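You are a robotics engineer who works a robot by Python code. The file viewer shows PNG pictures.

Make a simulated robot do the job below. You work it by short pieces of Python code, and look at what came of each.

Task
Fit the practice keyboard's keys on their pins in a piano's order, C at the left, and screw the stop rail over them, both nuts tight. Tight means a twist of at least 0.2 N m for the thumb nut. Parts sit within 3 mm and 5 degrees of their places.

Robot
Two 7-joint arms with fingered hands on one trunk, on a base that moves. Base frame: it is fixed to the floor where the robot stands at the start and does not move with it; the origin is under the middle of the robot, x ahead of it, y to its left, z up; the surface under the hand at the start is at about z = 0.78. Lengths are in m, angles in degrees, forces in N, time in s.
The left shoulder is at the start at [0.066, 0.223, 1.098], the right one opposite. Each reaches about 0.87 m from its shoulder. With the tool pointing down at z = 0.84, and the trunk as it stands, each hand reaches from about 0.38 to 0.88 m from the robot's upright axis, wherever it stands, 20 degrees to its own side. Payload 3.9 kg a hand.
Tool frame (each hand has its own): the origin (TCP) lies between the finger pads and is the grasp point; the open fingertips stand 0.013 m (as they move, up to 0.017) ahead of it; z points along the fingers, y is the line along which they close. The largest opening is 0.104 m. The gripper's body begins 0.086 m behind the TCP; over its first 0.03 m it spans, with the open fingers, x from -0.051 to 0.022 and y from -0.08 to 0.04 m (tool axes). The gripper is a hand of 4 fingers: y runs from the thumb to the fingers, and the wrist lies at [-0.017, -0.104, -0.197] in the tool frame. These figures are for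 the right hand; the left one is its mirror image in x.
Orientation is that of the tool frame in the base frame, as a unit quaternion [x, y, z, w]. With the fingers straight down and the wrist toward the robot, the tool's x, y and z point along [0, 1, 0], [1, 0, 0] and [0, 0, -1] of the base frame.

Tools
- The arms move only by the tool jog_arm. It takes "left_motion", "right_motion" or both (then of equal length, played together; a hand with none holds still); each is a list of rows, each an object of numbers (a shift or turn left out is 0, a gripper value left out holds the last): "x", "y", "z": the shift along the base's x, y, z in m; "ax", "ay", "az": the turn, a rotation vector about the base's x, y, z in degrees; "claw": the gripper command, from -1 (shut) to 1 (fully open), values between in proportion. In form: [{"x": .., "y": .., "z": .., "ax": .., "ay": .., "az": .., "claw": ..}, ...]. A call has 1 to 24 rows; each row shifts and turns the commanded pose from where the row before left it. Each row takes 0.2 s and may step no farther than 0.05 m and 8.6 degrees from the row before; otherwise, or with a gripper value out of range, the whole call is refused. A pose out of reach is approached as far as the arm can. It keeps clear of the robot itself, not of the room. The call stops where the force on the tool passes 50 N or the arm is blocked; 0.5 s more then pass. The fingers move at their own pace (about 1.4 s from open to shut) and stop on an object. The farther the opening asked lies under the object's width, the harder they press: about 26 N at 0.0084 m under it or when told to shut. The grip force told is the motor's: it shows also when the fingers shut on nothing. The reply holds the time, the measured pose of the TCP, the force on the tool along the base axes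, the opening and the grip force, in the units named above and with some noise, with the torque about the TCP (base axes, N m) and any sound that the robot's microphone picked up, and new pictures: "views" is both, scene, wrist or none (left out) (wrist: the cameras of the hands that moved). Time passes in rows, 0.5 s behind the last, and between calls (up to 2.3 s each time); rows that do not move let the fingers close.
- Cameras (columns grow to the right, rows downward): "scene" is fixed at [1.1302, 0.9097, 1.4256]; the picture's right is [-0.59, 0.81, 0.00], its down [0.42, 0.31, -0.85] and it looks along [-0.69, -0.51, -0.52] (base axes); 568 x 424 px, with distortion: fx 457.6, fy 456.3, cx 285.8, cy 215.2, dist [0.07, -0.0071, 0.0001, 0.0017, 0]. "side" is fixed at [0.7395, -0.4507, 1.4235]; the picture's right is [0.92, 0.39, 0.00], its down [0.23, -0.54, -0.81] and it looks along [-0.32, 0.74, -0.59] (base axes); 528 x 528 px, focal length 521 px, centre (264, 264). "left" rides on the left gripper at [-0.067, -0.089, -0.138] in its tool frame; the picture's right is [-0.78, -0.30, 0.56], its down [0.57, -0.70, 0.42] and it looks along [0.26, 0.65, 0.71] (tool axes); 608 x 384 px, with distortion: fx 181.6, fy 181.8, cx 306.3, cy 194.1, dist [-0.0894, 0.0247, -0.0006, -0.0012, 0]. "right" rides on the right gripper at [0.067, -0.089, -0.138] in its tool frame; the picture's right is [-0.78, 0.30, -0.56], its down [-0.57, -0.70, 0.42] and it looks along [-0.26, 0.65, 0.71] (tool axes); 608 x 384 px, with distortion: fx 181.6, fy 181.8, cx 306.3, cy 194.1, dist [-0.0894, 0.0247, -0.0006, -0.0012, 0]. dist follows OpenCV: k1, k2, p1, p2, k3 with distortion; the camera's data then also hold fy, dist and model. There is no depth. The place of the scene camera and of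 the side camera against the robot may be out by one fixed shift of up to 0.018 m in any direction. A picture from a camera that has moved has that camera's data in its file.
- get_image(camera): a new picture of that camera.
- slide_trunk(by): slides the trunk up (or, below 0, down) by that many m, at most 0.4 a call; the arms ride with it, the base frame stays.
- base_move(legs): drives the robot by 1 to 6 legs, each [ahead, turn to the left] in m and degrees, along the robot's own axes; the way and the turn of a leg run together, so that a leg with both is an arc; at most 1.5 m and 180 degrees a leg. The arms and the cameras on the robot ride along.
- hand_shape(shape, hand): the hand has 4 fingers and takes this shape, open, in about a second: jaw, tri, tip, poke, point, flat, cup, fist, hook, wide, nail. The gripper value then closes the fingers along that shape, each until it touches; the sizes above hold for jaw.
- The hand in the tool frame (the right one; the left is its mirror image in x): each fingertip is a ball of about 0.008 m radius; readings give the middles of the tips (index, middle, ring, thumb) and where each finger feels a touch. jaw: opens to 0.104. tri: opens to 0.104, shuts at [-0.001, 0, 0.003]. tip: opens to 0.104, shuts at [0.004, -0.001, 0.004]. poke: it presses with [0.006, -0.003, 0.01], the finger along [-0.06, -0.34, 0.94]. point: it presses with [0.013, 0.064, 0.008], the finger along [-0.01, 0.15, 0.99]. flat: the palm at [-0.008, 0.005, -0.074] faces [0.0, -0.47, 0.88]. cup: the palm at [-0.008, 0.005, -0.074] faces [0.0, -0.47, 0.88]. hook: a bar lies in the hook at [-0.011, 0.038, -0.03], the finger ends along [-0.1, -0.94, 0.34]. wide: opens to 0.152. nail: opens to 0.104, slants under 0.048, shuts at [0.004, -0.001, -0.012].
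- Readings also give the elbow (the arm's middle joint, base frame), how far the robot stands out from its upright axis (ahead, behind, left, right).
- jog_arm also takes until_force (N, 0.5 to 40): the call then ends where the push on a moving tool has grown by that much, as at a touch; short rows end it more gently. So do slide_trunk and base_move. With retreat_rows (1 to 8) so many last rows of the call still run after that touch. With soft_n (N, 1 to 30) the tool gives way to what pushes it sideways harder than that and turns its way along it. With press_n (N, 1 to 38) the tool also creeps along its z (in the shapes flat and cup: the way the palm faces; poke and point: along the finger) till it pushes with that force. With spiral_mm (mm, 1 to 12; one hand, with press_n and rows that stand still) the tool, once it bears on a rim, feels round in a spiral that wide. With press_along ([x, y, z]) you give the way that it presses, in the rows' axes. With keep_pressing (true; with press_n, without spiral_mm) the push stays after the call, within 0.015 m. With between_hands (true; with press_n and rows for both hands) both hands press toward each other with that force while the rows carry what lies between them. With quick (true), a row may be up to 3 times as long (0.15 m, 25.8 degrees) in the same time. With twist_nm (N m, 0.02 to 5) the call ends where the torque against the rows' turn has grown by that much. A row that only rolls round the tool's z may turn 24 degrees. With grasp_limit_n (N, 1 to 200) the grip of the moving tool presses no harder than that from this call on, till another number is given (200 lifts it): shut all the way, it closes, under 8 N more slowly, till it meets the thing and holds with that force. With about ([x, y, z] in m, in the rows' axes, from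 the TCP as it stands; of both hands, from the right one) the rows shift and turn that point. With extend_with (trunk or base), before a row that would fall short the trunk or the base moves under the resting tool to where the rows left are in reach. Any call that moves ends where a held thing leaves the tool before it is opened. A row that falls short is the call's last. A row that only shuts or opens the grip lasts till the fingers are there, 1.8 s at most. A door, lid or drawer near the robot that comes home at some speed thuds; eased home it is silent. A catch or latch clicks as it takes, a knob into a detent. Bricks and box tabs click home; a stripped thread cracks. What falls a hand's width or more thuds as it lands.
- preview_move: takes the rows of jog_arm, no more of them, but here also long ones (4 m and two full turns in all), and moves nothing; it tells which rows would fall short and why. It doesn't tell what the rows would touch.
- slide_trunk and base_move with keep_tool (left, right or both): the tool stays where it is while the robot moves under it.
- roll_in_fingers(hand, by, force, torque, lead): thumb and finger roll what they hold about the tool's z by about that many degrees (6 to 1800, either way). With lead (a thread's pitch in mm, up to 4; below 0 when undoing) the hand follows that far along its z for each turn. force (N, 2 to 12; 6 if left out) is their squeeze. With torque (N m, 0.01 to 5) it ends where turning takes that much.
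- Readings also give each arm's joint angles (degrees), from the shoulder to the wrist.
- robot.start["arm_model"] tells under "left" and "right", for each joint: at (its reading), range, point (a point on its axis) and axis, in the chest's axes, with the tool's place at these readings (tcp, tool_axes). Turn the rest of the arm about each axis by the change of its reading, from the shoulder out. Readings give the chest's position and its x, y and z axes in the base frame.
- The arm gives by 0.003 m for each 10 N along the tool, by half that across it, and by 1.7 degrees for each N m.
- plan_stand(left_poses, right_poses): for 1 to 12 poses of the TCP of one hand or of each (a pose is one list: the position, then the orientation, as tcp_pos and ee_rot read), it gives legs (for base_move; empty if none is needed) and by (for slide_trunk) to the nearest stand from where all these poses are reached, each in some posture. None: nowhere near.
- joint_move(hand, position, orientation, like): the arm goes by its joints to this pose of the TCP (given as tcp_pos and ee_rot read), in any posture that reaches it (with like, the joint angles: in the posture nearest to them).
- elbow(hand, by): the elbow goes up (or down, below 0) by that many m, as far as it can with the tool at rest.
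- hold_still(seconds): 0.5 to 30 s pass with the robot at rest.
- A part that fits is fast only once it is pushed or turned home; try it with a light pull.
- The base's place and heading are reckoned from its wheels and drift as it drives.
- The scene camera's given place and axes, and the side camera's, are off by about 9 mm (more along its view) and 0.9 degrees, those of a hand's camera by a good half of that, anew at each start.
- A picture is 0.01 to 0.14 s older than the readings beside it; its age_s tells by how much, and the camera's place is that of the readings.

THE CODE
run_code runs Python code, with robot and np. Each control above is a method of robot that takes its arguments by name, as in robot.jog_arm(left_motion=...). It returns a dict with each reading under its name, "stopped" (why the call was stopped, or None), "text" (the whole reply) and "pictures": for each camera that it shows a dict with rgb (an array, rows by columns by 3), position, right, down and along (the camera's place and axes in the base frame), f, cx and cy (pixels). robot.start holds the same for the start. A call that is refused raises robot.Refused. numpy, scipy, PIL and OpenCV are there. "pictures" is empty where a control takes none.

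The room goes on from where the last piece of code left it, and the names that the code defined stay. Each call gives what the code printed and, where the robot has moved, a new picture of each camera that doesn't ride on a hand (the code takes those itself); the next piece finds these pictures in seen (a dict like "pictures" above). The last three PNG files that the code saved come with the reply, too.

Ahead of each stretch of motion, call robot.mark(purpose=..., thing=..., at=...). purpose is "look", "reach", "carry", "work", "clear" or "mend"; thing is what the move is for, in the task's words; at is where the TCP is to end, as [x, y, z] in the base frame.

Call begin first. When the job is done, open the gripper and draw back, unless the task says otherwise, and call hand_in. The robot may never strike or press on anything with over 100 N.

Request:
begin()

```text
The code runs in /workdir/runs/start0.
clock: 0.0
left_tcp_pos: [0.3398, 0.5024, 1.047]
left_ee_rot: [0.708, 0.707, -0.001, 0.001]
left_ft_force: [-0.3, -0.2, -0.8]
left_ft_torque: [0.04, 0.04, 0.0]
left_finger_gap: 0.1036
left_gripper_force: 0.0
left_shape: jaw
left_fingertips: [[-0.0117, 0.0588, 0.0032], [0.0109, 0.06, 0.0039], [0.0355, 0.0602, -0.0001], [0.0, -0.0605, 0.0005]]
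left_joint angles: [-10.6, 54.9, 61.4, 131.0, 79.5, -110.8, 8.1]
left_elbow: [0.0403, 0.4726, 0.9545]
right_tcp_pos: [0.504, 0.0338, 1.0665]
right_ee_rot: [0.708, 0.707, 0.0, 0.0]
right_ft_force: [-0.2, 0.0, -0.2]
right_ft_torque: [-0.02, 0.0, 0.01]
right_finger_gap: 0.1037
right_gripper_force: 0.0
right_shape: jaw
right_fingertips: [[0.0114, 0.0588, 0.0031], [-0.0109, 0.0603, 0.0034], [-0.0348, 0.0584, -0.0002], [-0.0002, -0.0601, 0.0008]]
right_joint angles: [78.3, 34.8, -48.1, 119.3, 56.0, -112.6, 83.4]
right_elbow: [0.3719, -0.2906, 1.0957]
trunk travel left (down, up): [-0.55, 0.39]
robot x, y, heading: [0.0004, 0.0025, 0.1]
stands out: [0.581, 0.235, 0.557, 0.359]
chest position: [0.0008, 0.0005, 1.0976]
chest axes: [[1.0, 0.0, -0.0001], [0.0, 1.0, -0.0002], [0.0001, 0.0002, 1.0]]
at 0 s; pictures: scene, side
```

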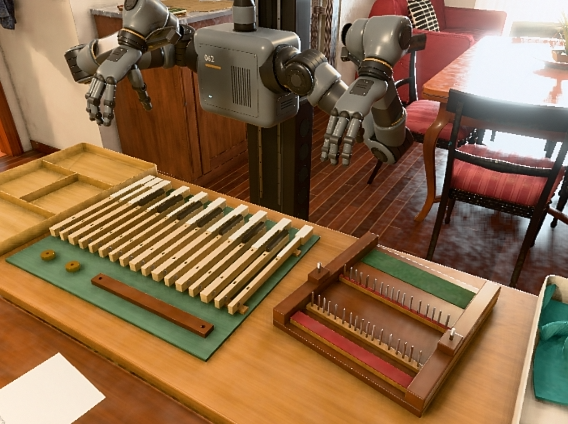

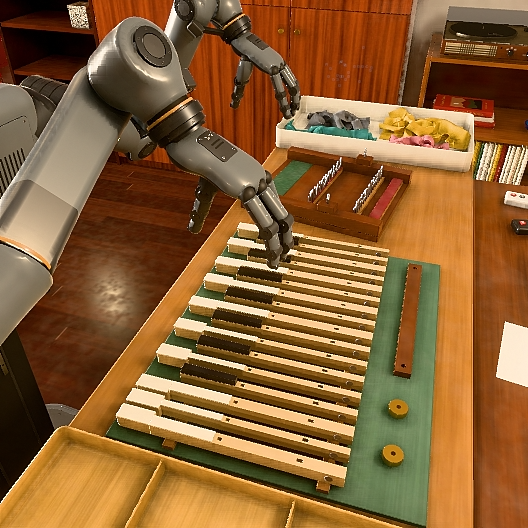

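```python
import numpy as np, cv2
from PIL import Image
print(robot.start.keys())
print(robot.start['arm_model'])
P={}
for c in ['scene','side','left','right']:
    r=robot.get_image(c)
    print(type(r), r.keys())
    p=r['pictures'][c] if 'pictures' in r else r
    P[c]=p
    print(c,{k:v for k,v in p.items() if k!='rgb'})
def save(name,rgb,box=None,s=1):
    im=Image.fromarray(np.asarray(rgb).astype(np.uint8))
    if box: im=im.crop(box)
    if s!=1: im=im.resize((int(im.width*s),int(im.height*s)),Image.BICUBIC)
    im.save(name)
save('a.png',P['left']['rgb'],s=2.5)
save('b.png',P['right']['rgb'],s=2.5)
save('c.png',P['side']['rgb'],(90,130,470,528),s=3.5)
```

```text
dict_keys(['stopped', 'text', 'clock', 'left_tcp_pos', 'left_ee_rot', 'left_ft_force', 'left_ft_torque', 'left_finger_gap', 'left_gripper_force', 'left_shape', 'left_fingertips', 'left_joint angles', 'left_elbow', 'right_tcp_pos', 'right_ee_rot', 'right_ft_force', 'right_ft_torque', 'right_finger_gap', 'right_gripper_force', 'right_shape', 'right_fingertips', 'right_joint angles', 'right_elbow', 'trunk travel left (down, up)', 'robot x, y, heading', 'stands out', 'chest position', 'chest axes', 'pictures', 'arm_model'])
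{'left': {'at': [-10.58, 54.85, 61.36, 131.02, 79.47, -110.81, 8.06], 'range': [[-66.0, 170.0], [-23.0, 147.0], [-147.0, 147.0], [2.0, 144.0], [-164.0, 164.0], [-115.0, 115.0], [-172.0, 172.0]], 'point': [[0.0699, 0.1534, 0.0001], [0.0661, 0.2228, 0.0004], [0.0535, 0.2934, -0.0484], [0.041, 0.474, -0.1437], [0.1062, 0.4884, -0.0524], [0.2348, 0.5189, 0.1477], [0.2679, 0.5189, 0.1038]], 'axis': [[0.0, -0.9553, -0.2957], [0.983, 0.0543, -0.1753], [0.1453, -0.8138, 0.5627], [0.809, -0.2297, -0.5411], [-0.5252, 0.1313, -0.8408], [-0.112, -0.9901, -0.0846], [-0.602, -0.0002, 0.7985]], 'slides': [False, False, False, False, False, False, False], 'tcp': [0.3393, 0.5022, -0.0488], 'tool_axes': [[0.0, 1.0, 0.0002], [1.0, 0.0, 0.0002], [0.0002, 0.0002, -1.0]]}, 'right': {'at': [78.26, 34.76, -48.05, 119.25, 55.98, -112.62, 83.39], 'range': [[-66.0, 170.0], [-23.0, 147.0], [-147.0, 147.0], [2.0, 144.0], [-164.0, 164.0], [-115.0, 115.0], [-172.0, 172.0]], 'point': [[0.0699, -0.1537, 0.0001], [0.09, -0.2184, 0.0157], [0.1709, -0.2484, 0.0073], [0.3705, -0.2928, -0.001], [0.384, -0.1893, 0.0424], [0.3991, 0.016, 0.1654], [0.4322, 0.016, 0.1215]], 'axis': [[0.0, -0.9554, 0.2954], [-0.2034, -0.2892, -0.9354], [0.9334, -0.3457, -0.0961], [-0.0463, -0.3816, 0.9232], [-0.1456, 0.9169, 0.3717], [0.7932, -0.1163, 0.5978], [0.6019, -0.0001, -0.7986]], 'slides': [False, False, False, False, False, False, False], 'tcp': [0.5036, 0.0328, -0.0311], 'tool_axes': [[0.001, 1.0, 0.0006], [1.0, -0.001, 0.0], [0.0, 0.0006, -1.0]]}}
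Traceback (most recent call last):
  File "code1", line 8, in <module>
    r=robot.get_image(c)
TypeError: Robot.__getattr__.<locals>.call() takes 0 positional arguments but 1 was given
at 0 s; pictures: none, as the robot has not moved
```

```python
P={}
for c in ['scene','side','left','right']:
    r=robot.get_image(camera=c)
    print(type(r), r.keys())
    p=r['pictures'][c] if 'pictures' in r else r
    P[c]=p
    print(c,{k:v for k,v in p.items() if k!='rgb'})
def save(name,rgb,box=None,s=1):
    im=Image.fromarray(np.asarray(rgb).astype(np.uint8))
    if box: im=im.crop(box)
    if s!=1: im=im.resize((int(im.width*s),int(im.height*s)),Image.BICUBIC)
    im.save(name)
save('a.png',P['left']['rgb'],s=2.5)
save('b.png',P['right']['rgb'],s=2.5)
save('c.png',P['side']['rgb'],(90,130,470,528),s=3.5)
```

```text
<class 'dict'> dict_keys(['stopped', 'text', 'taken', 'pictures'])
scene {'position': array([1.1302, 0.9097, 1.4256]), 'right': array([-0.5931,  0.8051,  0.    ]), 'down': array([ 0.4198,  0.3093, -0.8533]), 'along': array([-0.687 , -0.5061, -0.5214]), 'f': 457.6, 'cx': 285.8, 'cy': 215.2, 'fy': 456.3, 'dist': array([ 0.07  , -0.0071,  0.0001,  0.0017,  0.    ]), 'model': 'radial', 'age_s': 0.054}
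<class 'dict'> dict_keys(['stopped', 'text', 'taken', 'pictures'])
side {'position': array([ 0.7395, -0.4507,  1.4235]), 'right': array([0.9193, 0.3935, 0.    ]), 'down': array([ 0.2323, -0.5427, -0.8072]), 'along': array([-0.3176,  0.7421, -0.5903]), 'f': 521.0, 'cx': 264.0, 'cy': 264.0, 'age_s': 0.112}
<class 'dict'> dict_keys(['stopped', 'text', 'taken', 'pictures'])
left {'position': array([0.2488, 0.4354, 1.1859]), 'right': array([-0.2966, -0.7759, -0.5568]), 'down': array([-0.7015,  0.5727, -0.4242]), 'along': array([ 0.648 ,  0.2648, -0.7142]), 'f': 181.6, 'cx': 306.3, 'cy': 194.1, 'fy': 181.8, 'dist': array([-0.0894,  0.0247, -0.0006, -0.0012,  0.    ]), 'model': 'radial', 'age_s': 0.027}
<class 'dict'> dict_keys(['stopped', 'text', 'taken', 'pictures'])
right {'position': array([0.415 , 0.1013, 1.203 ]), 'right': array([ 0.2956, -0.7757,  0.5575]), 'down': array([-0.7014, -0.5725, -0.4247]), 'along': array([ 0.6486, -0.2655, -0.7133]), 'f': 181.6, 'cx': 306.3, 'cy': 194.1, 'fy': 181.8, 'dist': array([-0.0894,  0.0247, -0.0006, -0.0012,  0.    ]), 'model': 'radial', 'age_s': 0.024}
at 0 s; pictures: a.png, b.png, c.png
```

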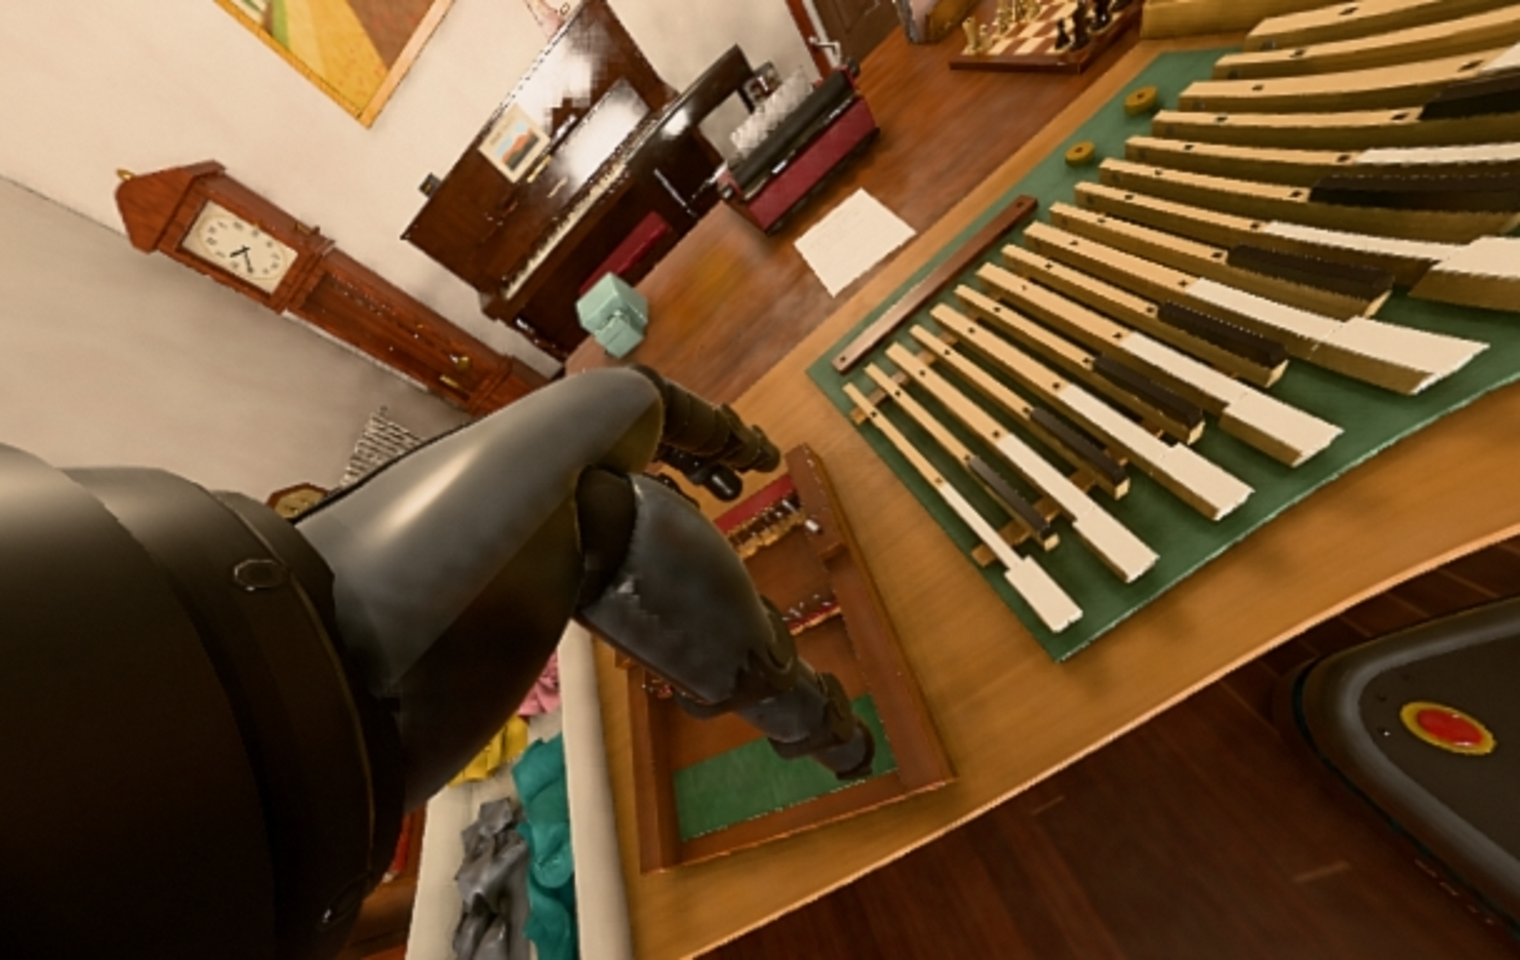

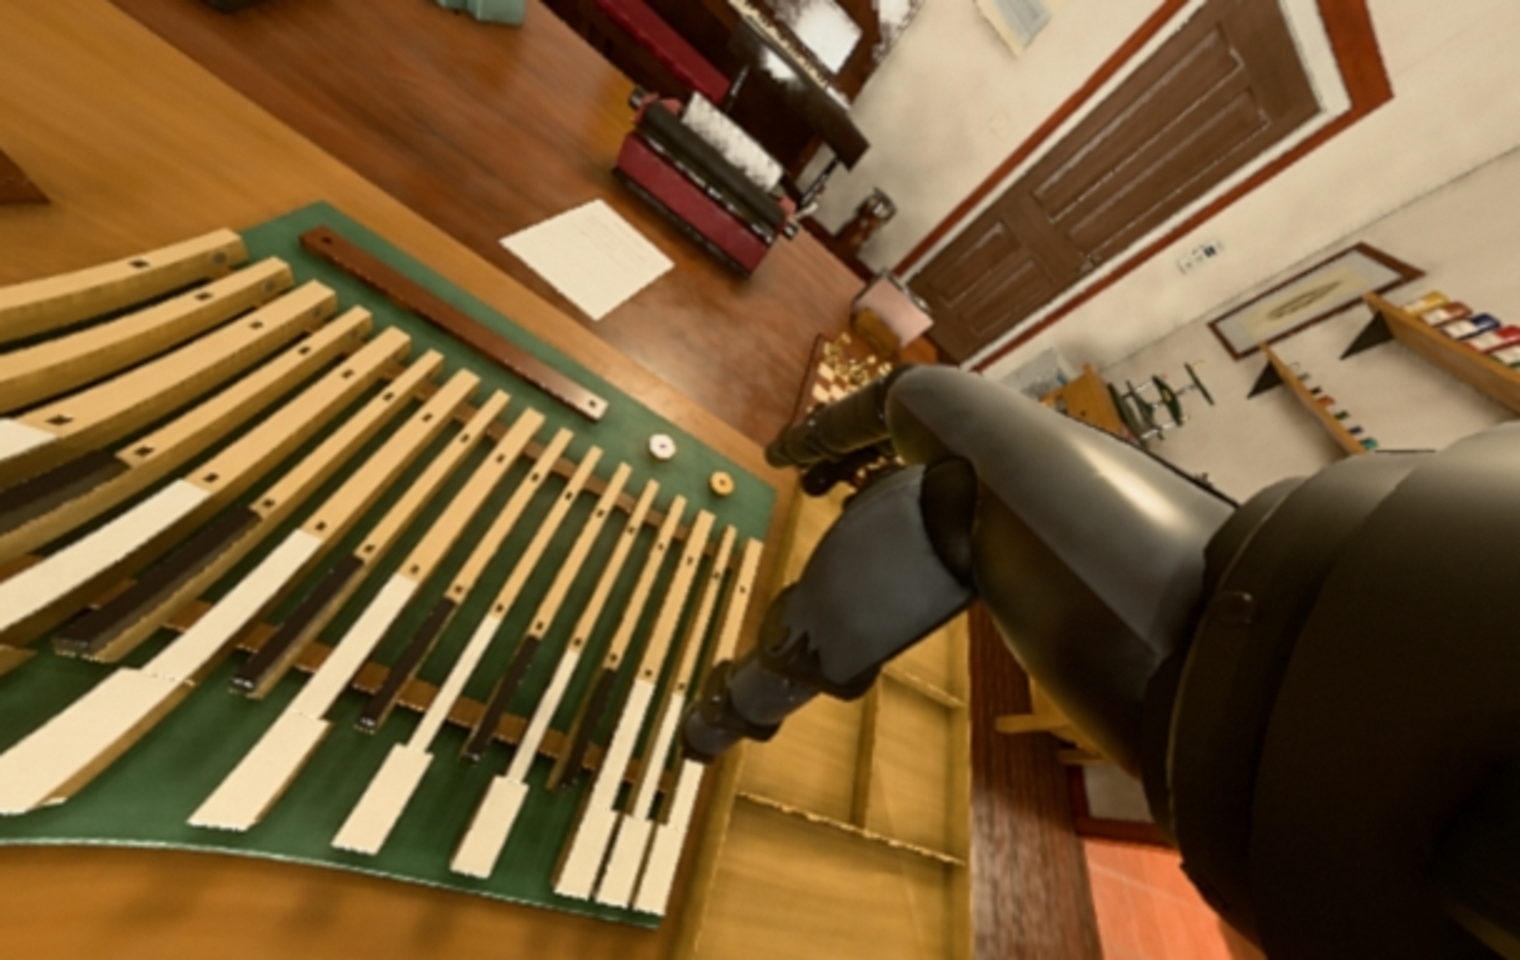

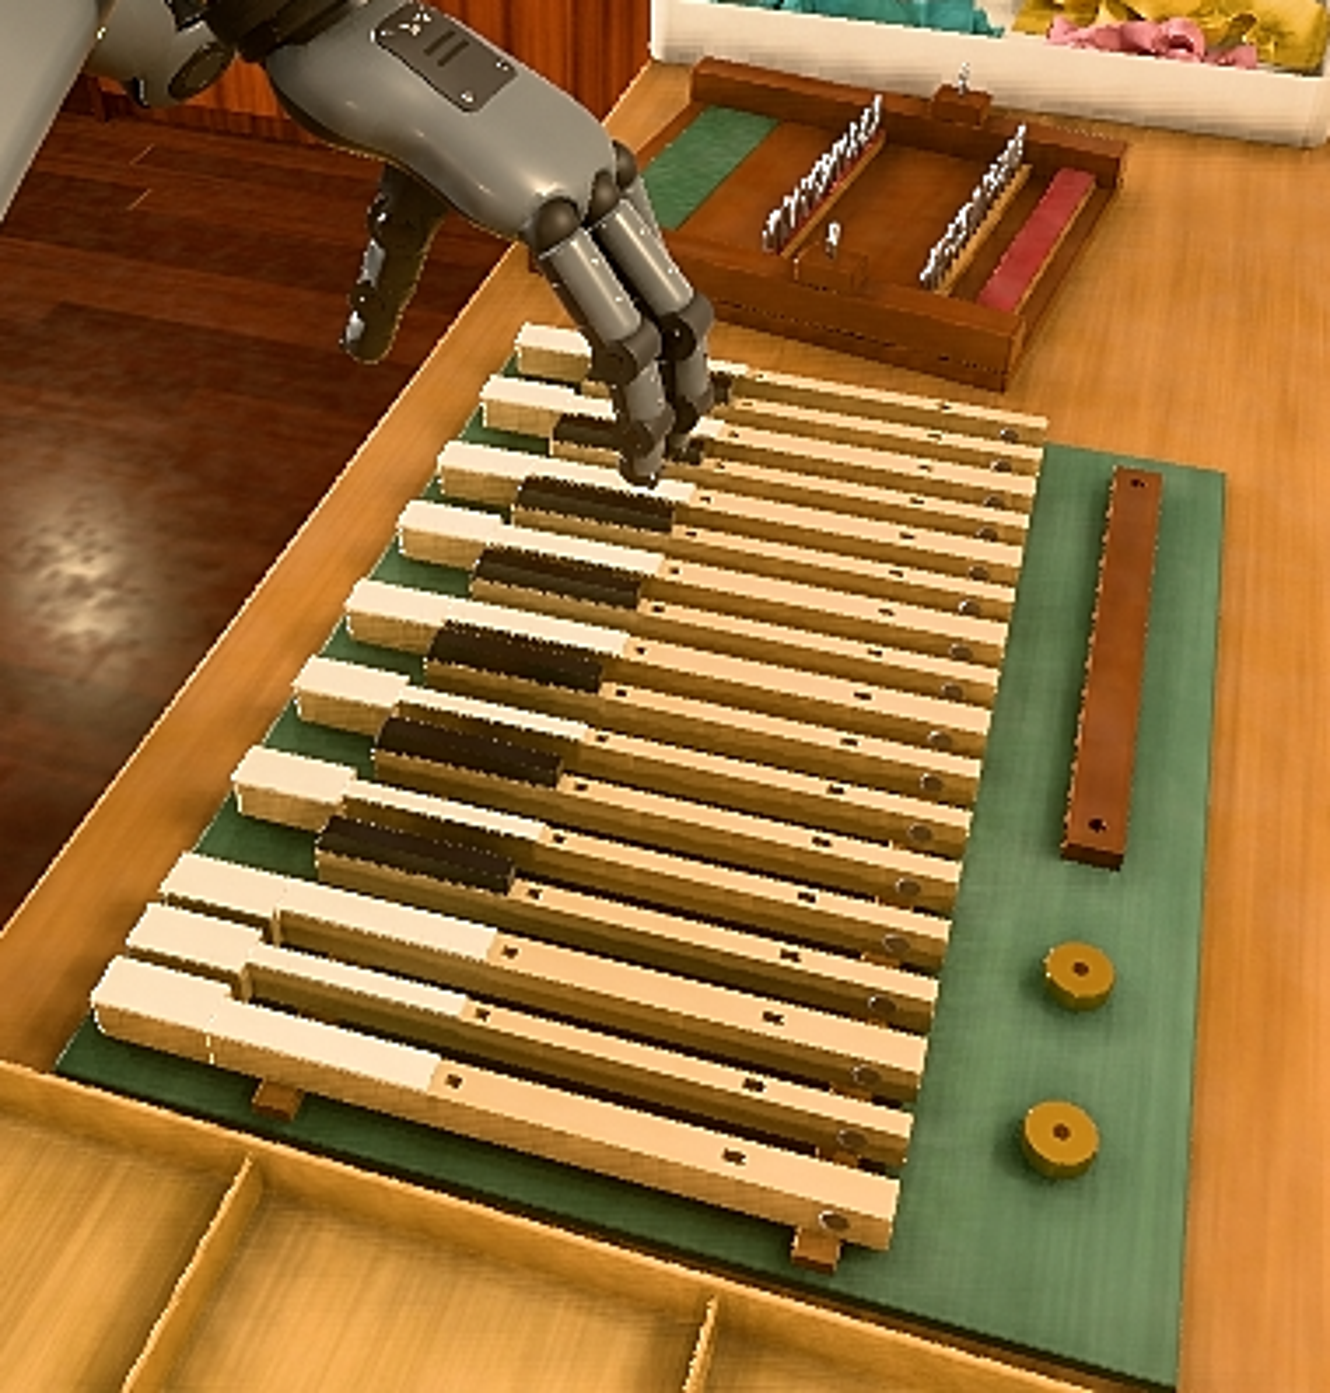

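```python
def grab(c,n=6):
    ims=[];ps=[]
    for i in range(n):
        p=robot.get_image(camera=c)['pictures'][c]; ims.append(p['rgb'].astype(np.float32)); ps.append(p)
    q=dict(ps[-1]); q['rgb']=np.mean(ims,0)
    for k in ['position','right','down','along']:
        q[k]=np.mean([p[k] for p in ps],0)
    q['sd']=float(np.std(ims,0).mean()); q['name']=c
    return q
def camR(p):
    R=np.array([p['right'],p['down'],p['along']],float)
    u,s,vt=np.linalg.svd(R); return u@vt
def proj(p,X):
    X=np.asarray(X,float); R=camR(p); Y=(X-p['position'])@R.T
    x=Y[...,0]/Y[...,2]; y=Y[...,1]/Y[...,2]
    d=p.get('dist',None)
    if d is not None:
        r2=x*x+y*y; k=1+d[0]*r2+d[1]*r2**2+d[4]*r2**3
        x,y=x*k+2*d[2]*x*y+d[3]*(r2+2*x*x), y*k+d[2]*(r2+2*y*y)+2*d[3]*x*y
    return np.stack([p['f']*x+p['cx'],p.get('fy',p['f'])*y+p['cy']],-1)
def ray(p,uv):
    uv=np.asarray(uv,float); xd=(uv[...,0]-p['cx'])/p['f']; yd=(uv[...,1]-p['cy'])/p.get('fy',p['f'])
    x,y=xd.copy(),yd.copy(); d=p.get('dist',None)
    if d is not None:
        for i in range(60):
            r2=x*x+y*y; k=1+d[0]*r2+d[1]*r2**2+d[4]*r2**3
            x,y=(xd-2*d[2]*x*y-d[3]*(r2+2*x*x))/k,(yd-d[2]*(r2+2*y*y)-2*d[3]*x*y)/k
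    v=np.stack([x,y,np.ones_like(x)],-1)@camR(p)
    return v/np.linalg.norm(v,axis=-1,keepdims=True)
def onz(p,uv,z):
    v=ray(p,uv); t=(z-p['position'][2])/v[...,2]
    return p['position']+v*t[...,None]
def ortho(p,x0,x1,y0,y1,z,res=0.0005,grid=0.05):
    # up = +x, left = +y
    xs=np.arange(x1,x0,-res); ys=np.arange(y1,y0,-res)
    XX,YY=np.meshgrid(xs,ys,indexing='ij')
    uv=proj(p,np.stack([XX,YY,np.full_like(XX,z)],-1)).astype(np.float32)
    im=cv2.remap(np.asarray(p['rgb'],np.float32),uv[...,0],uv[...,1],cv2.INTER_CUBIC).clip(0,255).astype(np.uint8).copy()
    if grid:
        for x in np.arange(np.ceil(x0/grid)*grid,x1,grid):
            r=int(round((x1-x)/res)); cv2.line(im,(0,r),(12,r),(0,255,255),1); cv2.putText(im,'%.3f'%x,(14,r+4),0,0.4,(0,255,255),1)
        for y in np.arange(np.ceil(y0/grid)*grid,y1,grid):
            c=int(round((y1-y)/res)); cv2.line(im,(c,0),(c,12),(0,255,255),1); cv2.putText(im,'%.3f'%y,(c-18,24),0,0.4,(0,255,255),1)
    return im
P0={c:grab(c,12) for c in ['scene','side','left','right']}
print({c:P0[c]['sd'] for c in P0})
save('a.png',ortho(P0['side'],0.33,0.85,-0.25,0.65,0.81,0.0006))
save('b.png',ortho(P0['scene'],0.33,0.85,-0.25,0.65,0.81,0.0006))
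save('c.png',P0['scene']['rgb'],(250,215,520,424),s=5.5)
```

```text
{'scene': 0.7095767855644226, 'side': 0.686751663684845, 'left': 3.3820152282714844, 'right': 3.7255613803863525}
at 0 s; pictures: a.png, b.png, c.png
```

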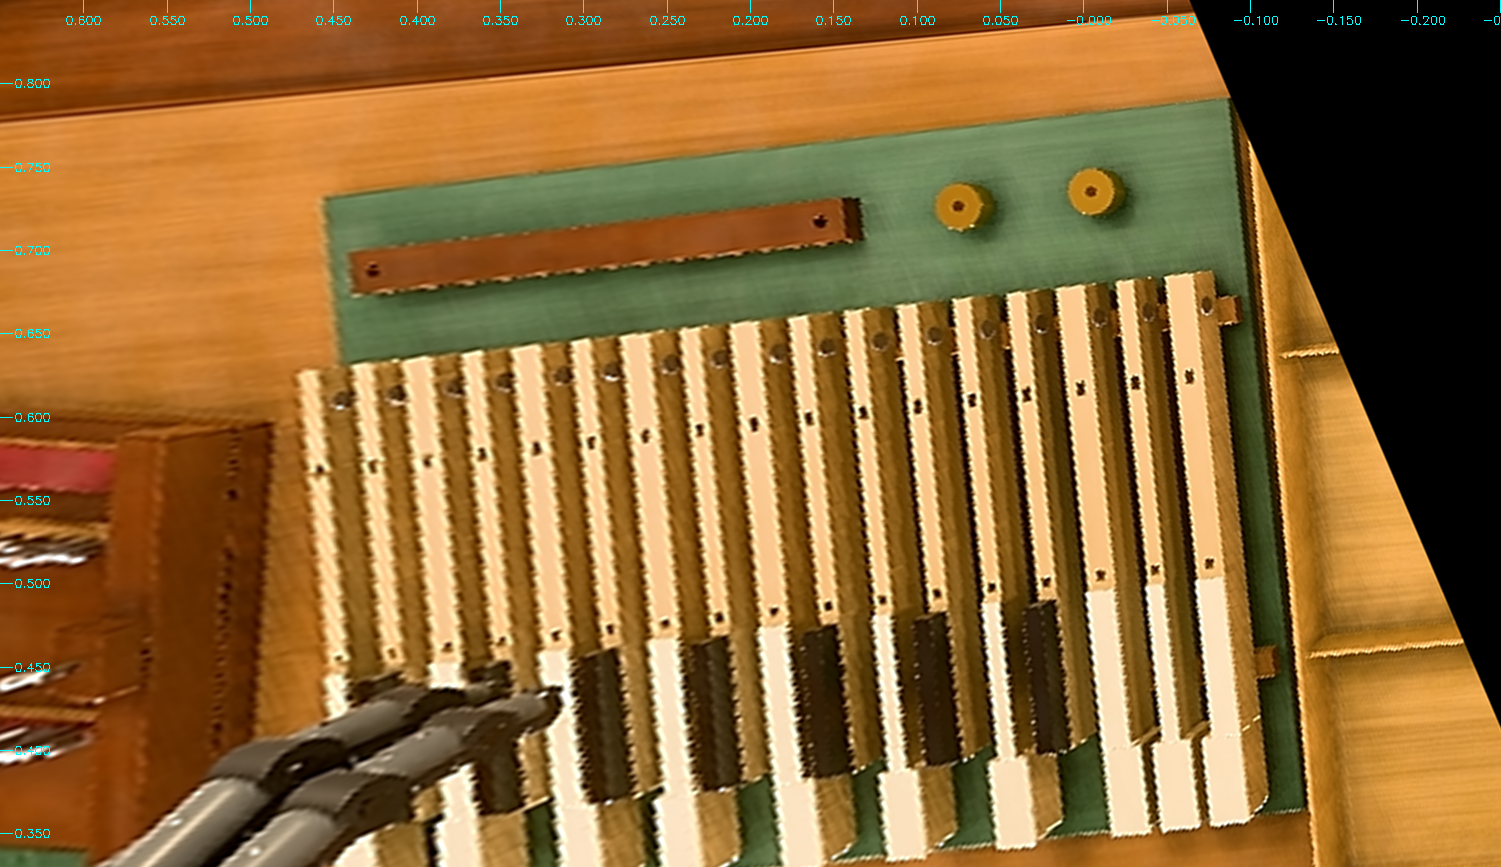

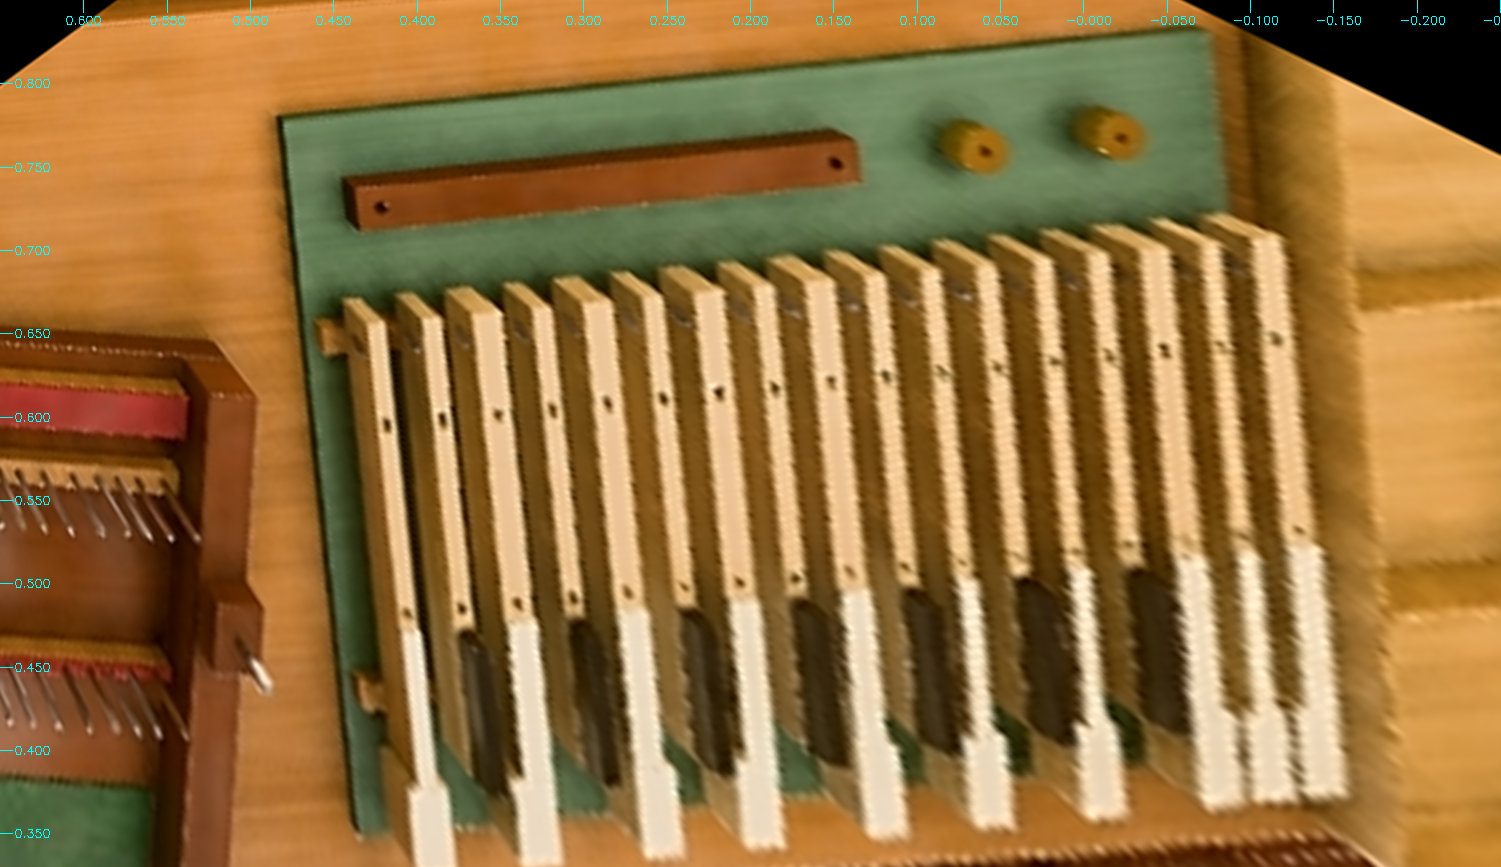

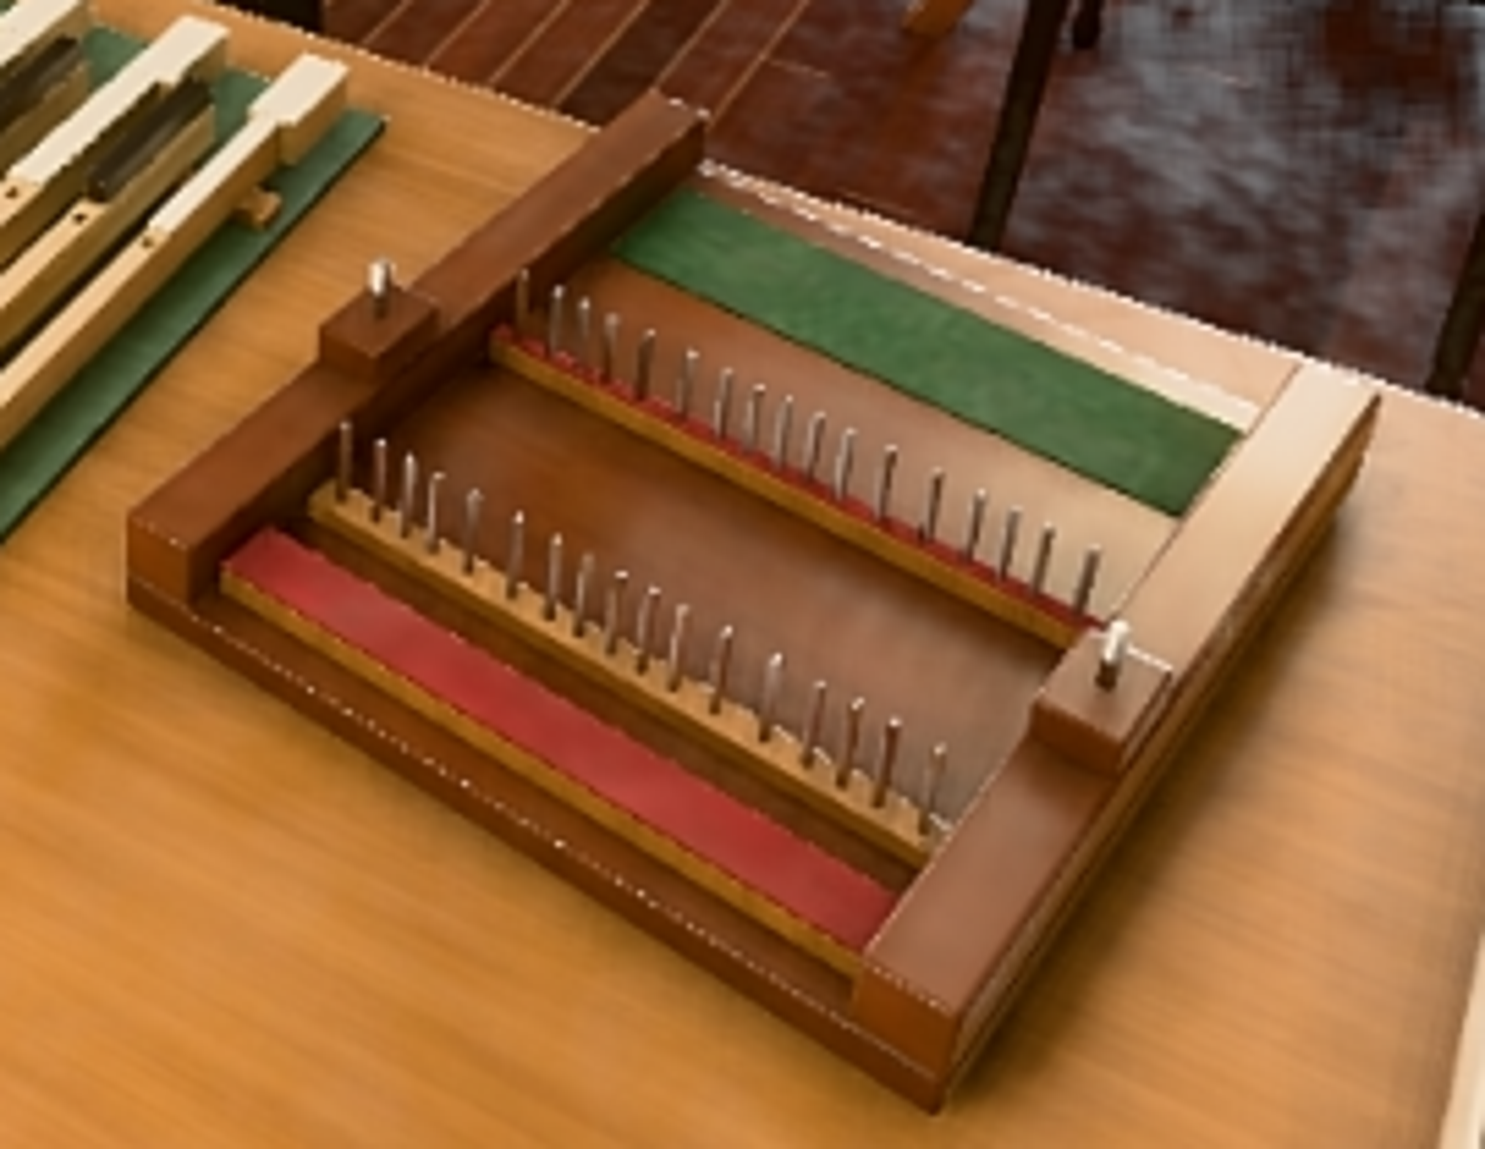

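```python
from scipy.optimize import least_squares
from scipy.spatial.transform import Rotation as Rot
def o2w(px,x1,y1,res,z):
    px=np.asarray(px,float); return np.stack([x1-px[...,1]*res,y1-px[...,0]*res,np.full(px.shape[:-1],z)],-1)
sb=[(340,657),(392,652),(447,646),(501,641),(556,635),(610,629),(665,623),(719,617),(774,611),(828,606),(882,600),(937,594),(991,588),(1046,582),(1100,576),(1155,570),(1209,564)]
ss=[(319,470),(373,465),(427,460),(482,454),(537,448),(591,442),(645,436),(700,430),(754,424),(809,418),(863,412),(918,406),(972,400),(1026,394),(1081,388),(1135,382),(1189,376)]
cb=[(407,612),(462,608),(517,603),(572,598),(628,593),(684,588),(740,583),(795,578),(850,572),(906,567),(962,562),(1017,556),(1074,551),(1129,545),(1186,540),(1243,535),(1299,530)]
cs=[(387,425),(442,419),(498,414),(553,409),(608,403),(663,398),(719,393),(775,388),(831,382),(886,377),(942,372),(998,367),(1054,361),(1109,356),(1164,350),(1220,346),(1276,339)]
uv_side=proj(P0['side'],o2w(sb+ss,0.85,0.65,0.0006,0.81))
uv_scene=proj(P0['scene'],o2w(cb+cs,0.85,0.65,0.0006,0.81))
def tri(obs):
    A=np.zeros((3,3));b=np.zeros(3)
    for p,uv in obs:
        v=ray(p,uv); M=np.eye(3)-np.outer(v,v); A+=M; b+=M@p['position']
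    return np.linalg.solve(A,b)
X=np.array([tri([(P0['side'],a),(P0['scene'],b)]) for a,b in zip(uv_side,uv_scene)])
print(X.round(4))
save('a.png',ortho(P0['right'],0.28,0.80,-0.15,0.5,0.825,0.0005))
save('b.png',ortho(P0['left'],0.25,0.80,-0.05,0.85,0.825,0.0006))
save('c.png',ortho(P0['side'],0.28,0.80,-0.15,0.5,0.825,0.0005))
```

```text
[[ 0.4763  0.4117  0.8227]
 [ 0.4799  0.38    0.8239]
 [ 0.4835  0.3479  0.8243]
 [ 0.4869  0.3159  0.825 ]
 [ 0.4906  0.2835  0.8256]
 [ 0.4945  0.2514  0.8265]
 [ 0.4982  0.2192  0.8271]
 [ 0.5019  0.1876  0.8277]
 [ 0.5057  0.1557  0.8281]
 [ 0.5092  0.1238  0.8289]
 [ 0.513   0.0922  0.8297]
 [ 0.5167  0.0605  0.83  ]
 [ 0.5207  0.0287  0.831 ]
 [ 0.5244 -0.0029  0.8313]
 [ 0.5283 -0.0345  0.8323]
 [ 0.532  -0.0663  0.833 ]
 [ 0.5357 -0.0974  0.8338]
 [ 0.5863  0.4245  0.8226]
 [ 0.5898  0.3922  0.8231]
 [ 0.5932  0.3598  0.824 ]
 [ 0.5968  0.3277  0.8244]
 [ 0.6005  0.2956  0.8247]
 [ 0.6041  0.2639  0.8253]
 [ 0.6079  0.2319  0.8262]
 [ 0.6115  0.1998  0.8268]
 [ 0.6154  0.1679  0.8276]
 [ 0.6189  0.1362  0.8279]
 [ 0.6225  0.1046  0.8286]
 [ 0.6261  0.0727  0.8291]
 [ 0.6299  0.0411  0.8298]
 [ 0.6334  0.0099  0.8303]
 [ 0.6371 -0.0217  0.8304]
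 [ 0.6404 -0.0529  0.8311]
 [ 0.6445 -0.0843  0.8317]]
at 0 s; pictures: a.png, b.png, c.png
```

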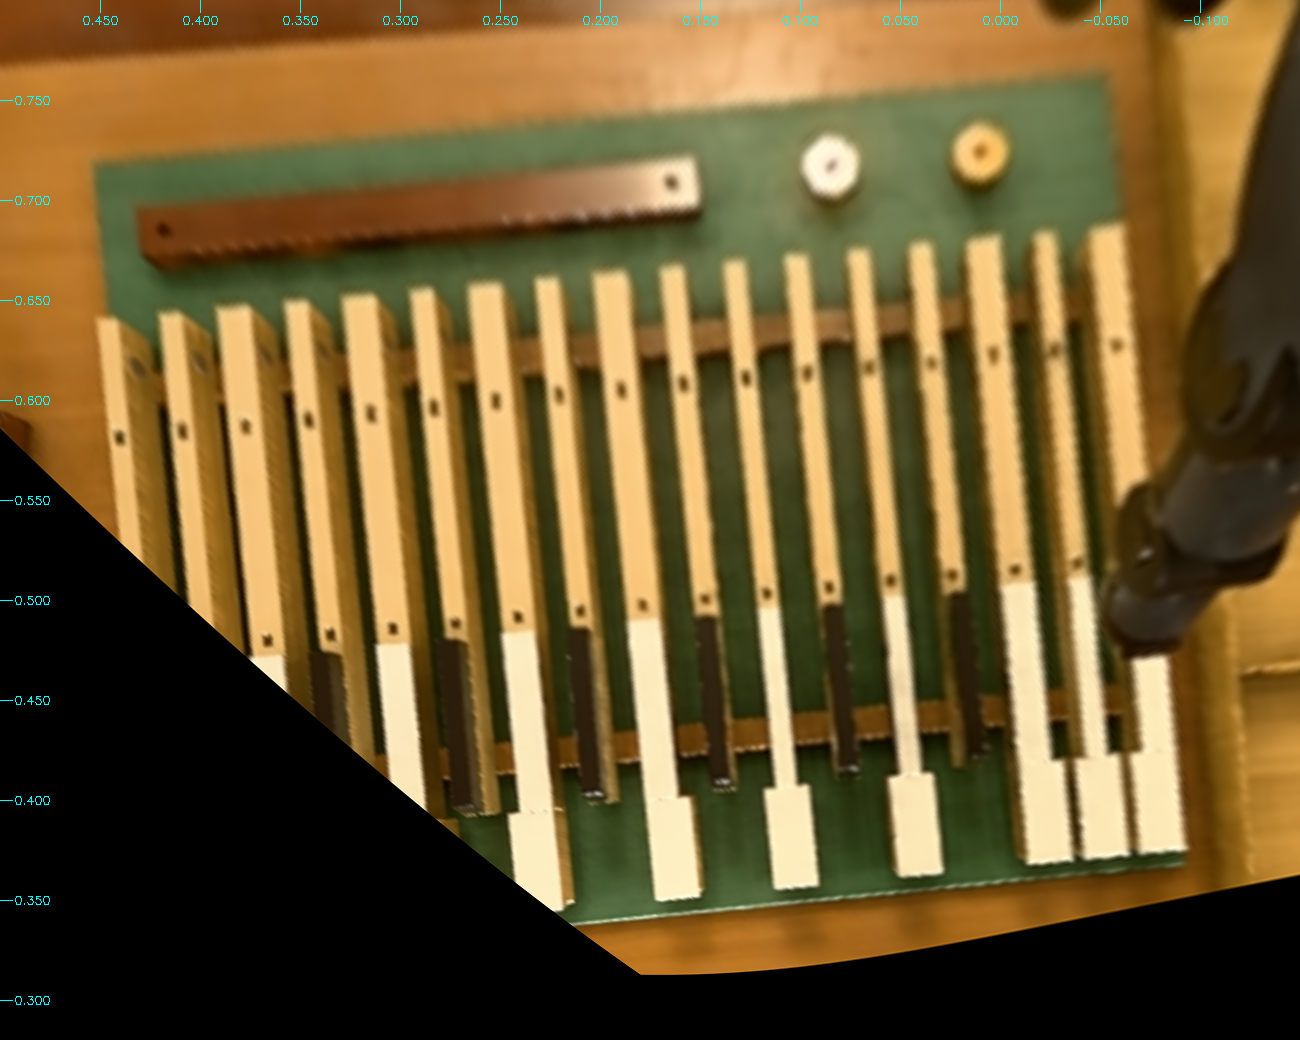

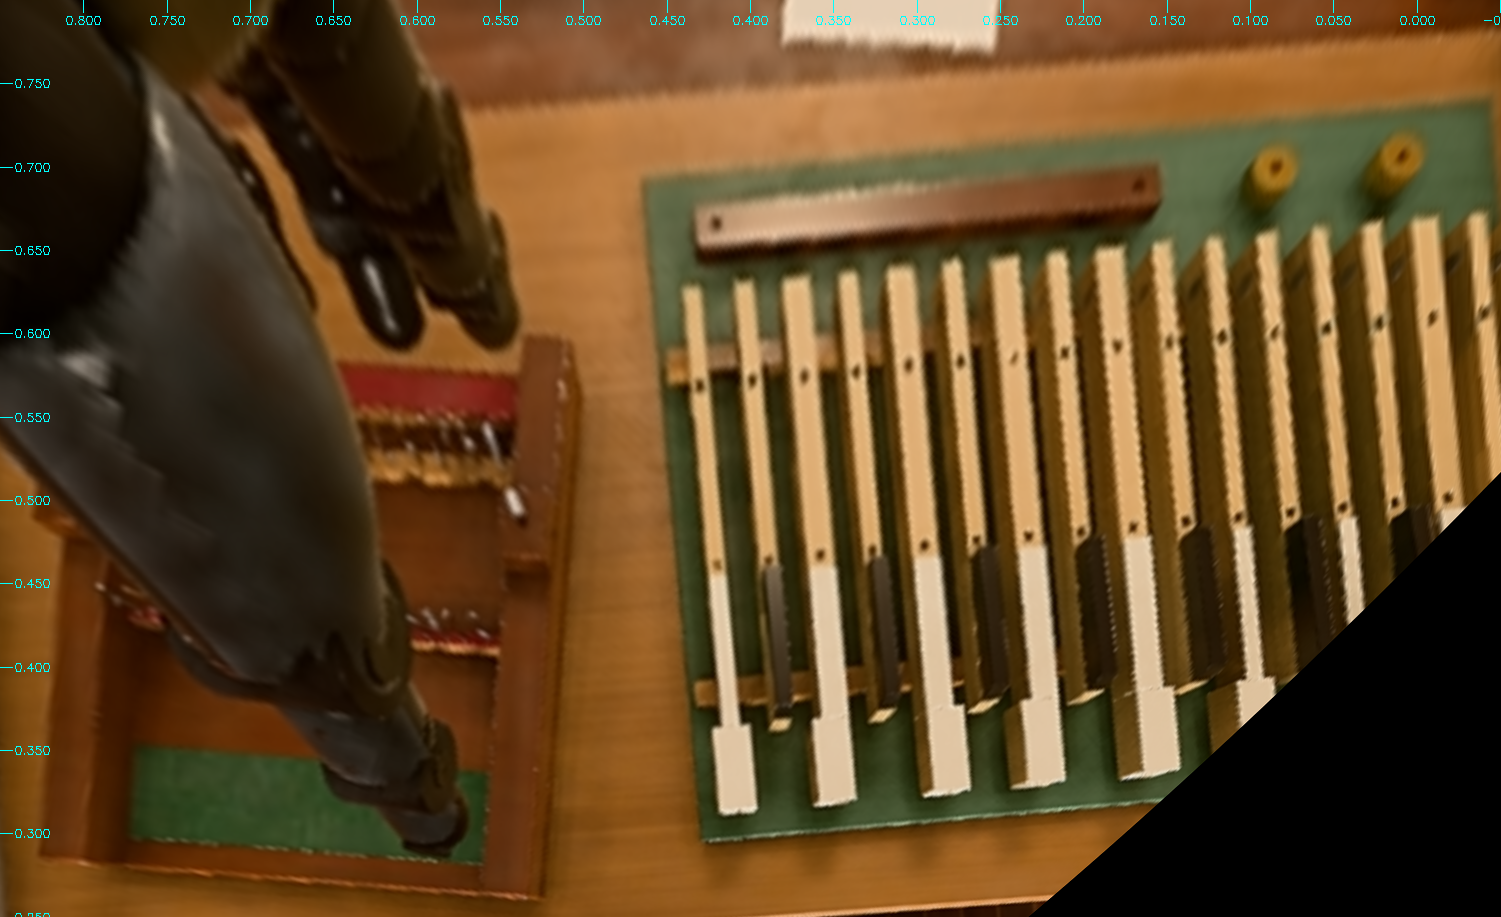

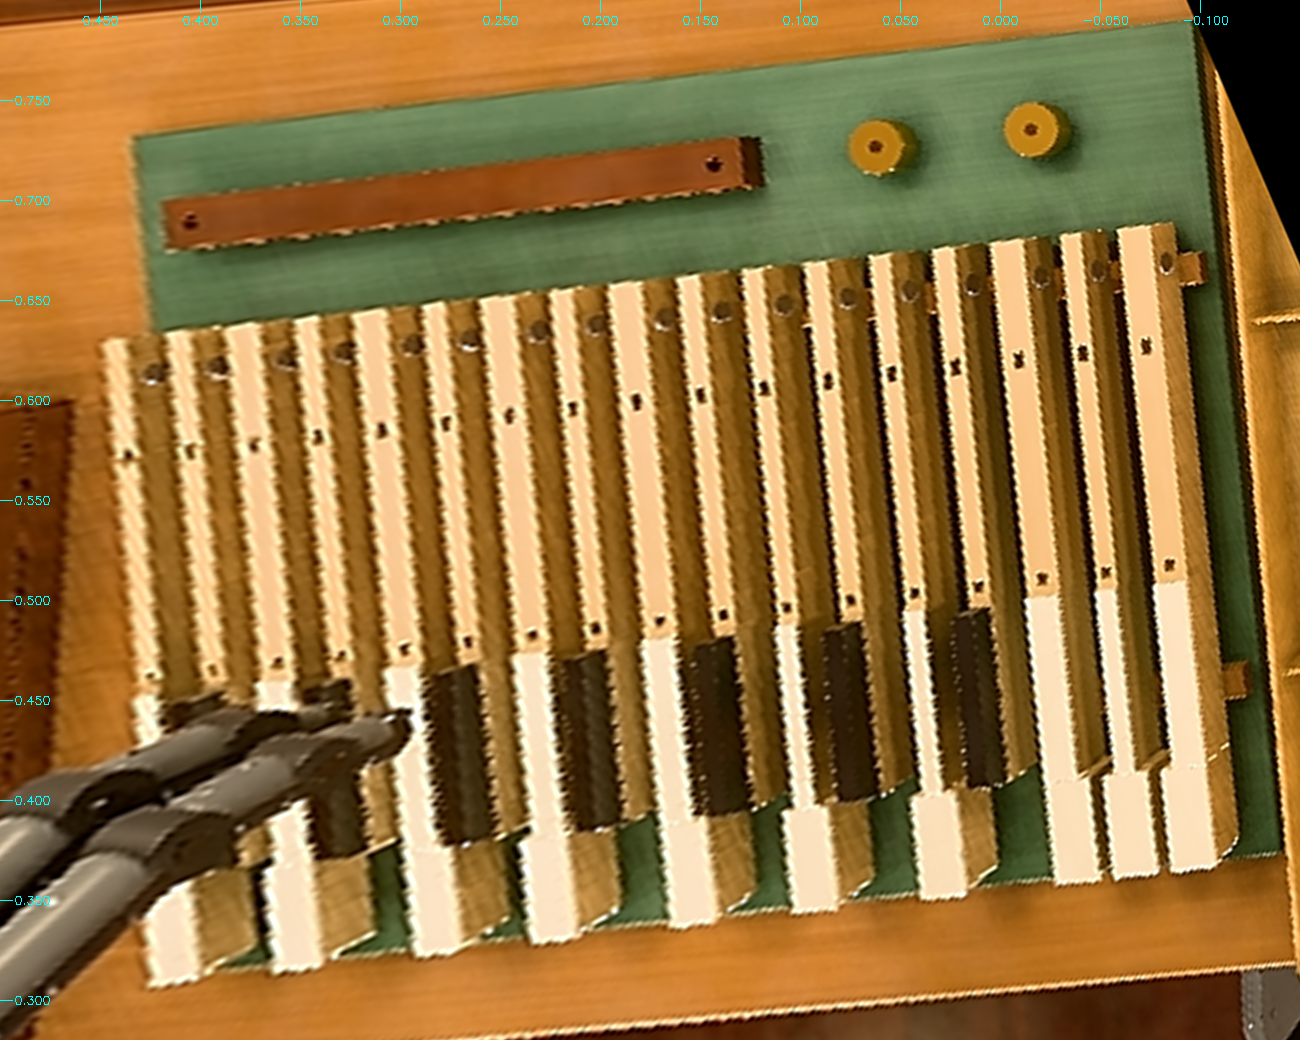

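```python
def zoom(p,box,s,pts=None,gain=1.0,gamma=1.0):
    im=np.asarray(p['rgb'],np.float32)
    im=255*((im*gain/255).clip(0,1))**gamma
    x0,y0,x1,y1=box
    W,H=int((x1-x0)*s),int((y1-y0)*s)
    gx,gy=np.meshgrid(x0+np.arange(W)/s,y0+np.arange(H)/s)
    o=cv2.remap(im,gx.astype(np.float32),gy.astype(np.float32),cv2.INTER_CUBIC).clip(0,255).astype(np.uint8).copy()
    if pts is not None:
        for u,v in np.asarray(pts).reshape(-1,2):
            if np.isfinite(u) and abs(u)<1e4 and abs(v)<1e4:
                cv2.circle(o,(int(round((u-x0)*s)),int(round((v-y0)*s))),2,(0,255,255),-1)
    return o
save('a.png',zoom(P0['side'],(260,135,420,250),9,gamma=0.8))
save('b.png',zoom(P0['scene'],(0,160,330,370),4.5))
save('c.png',zoom(P0['side'],(110,340,270,470),9,gamma=0.7))
```

```text
at 0 s; pictures: a.png, b.png, c.png
```

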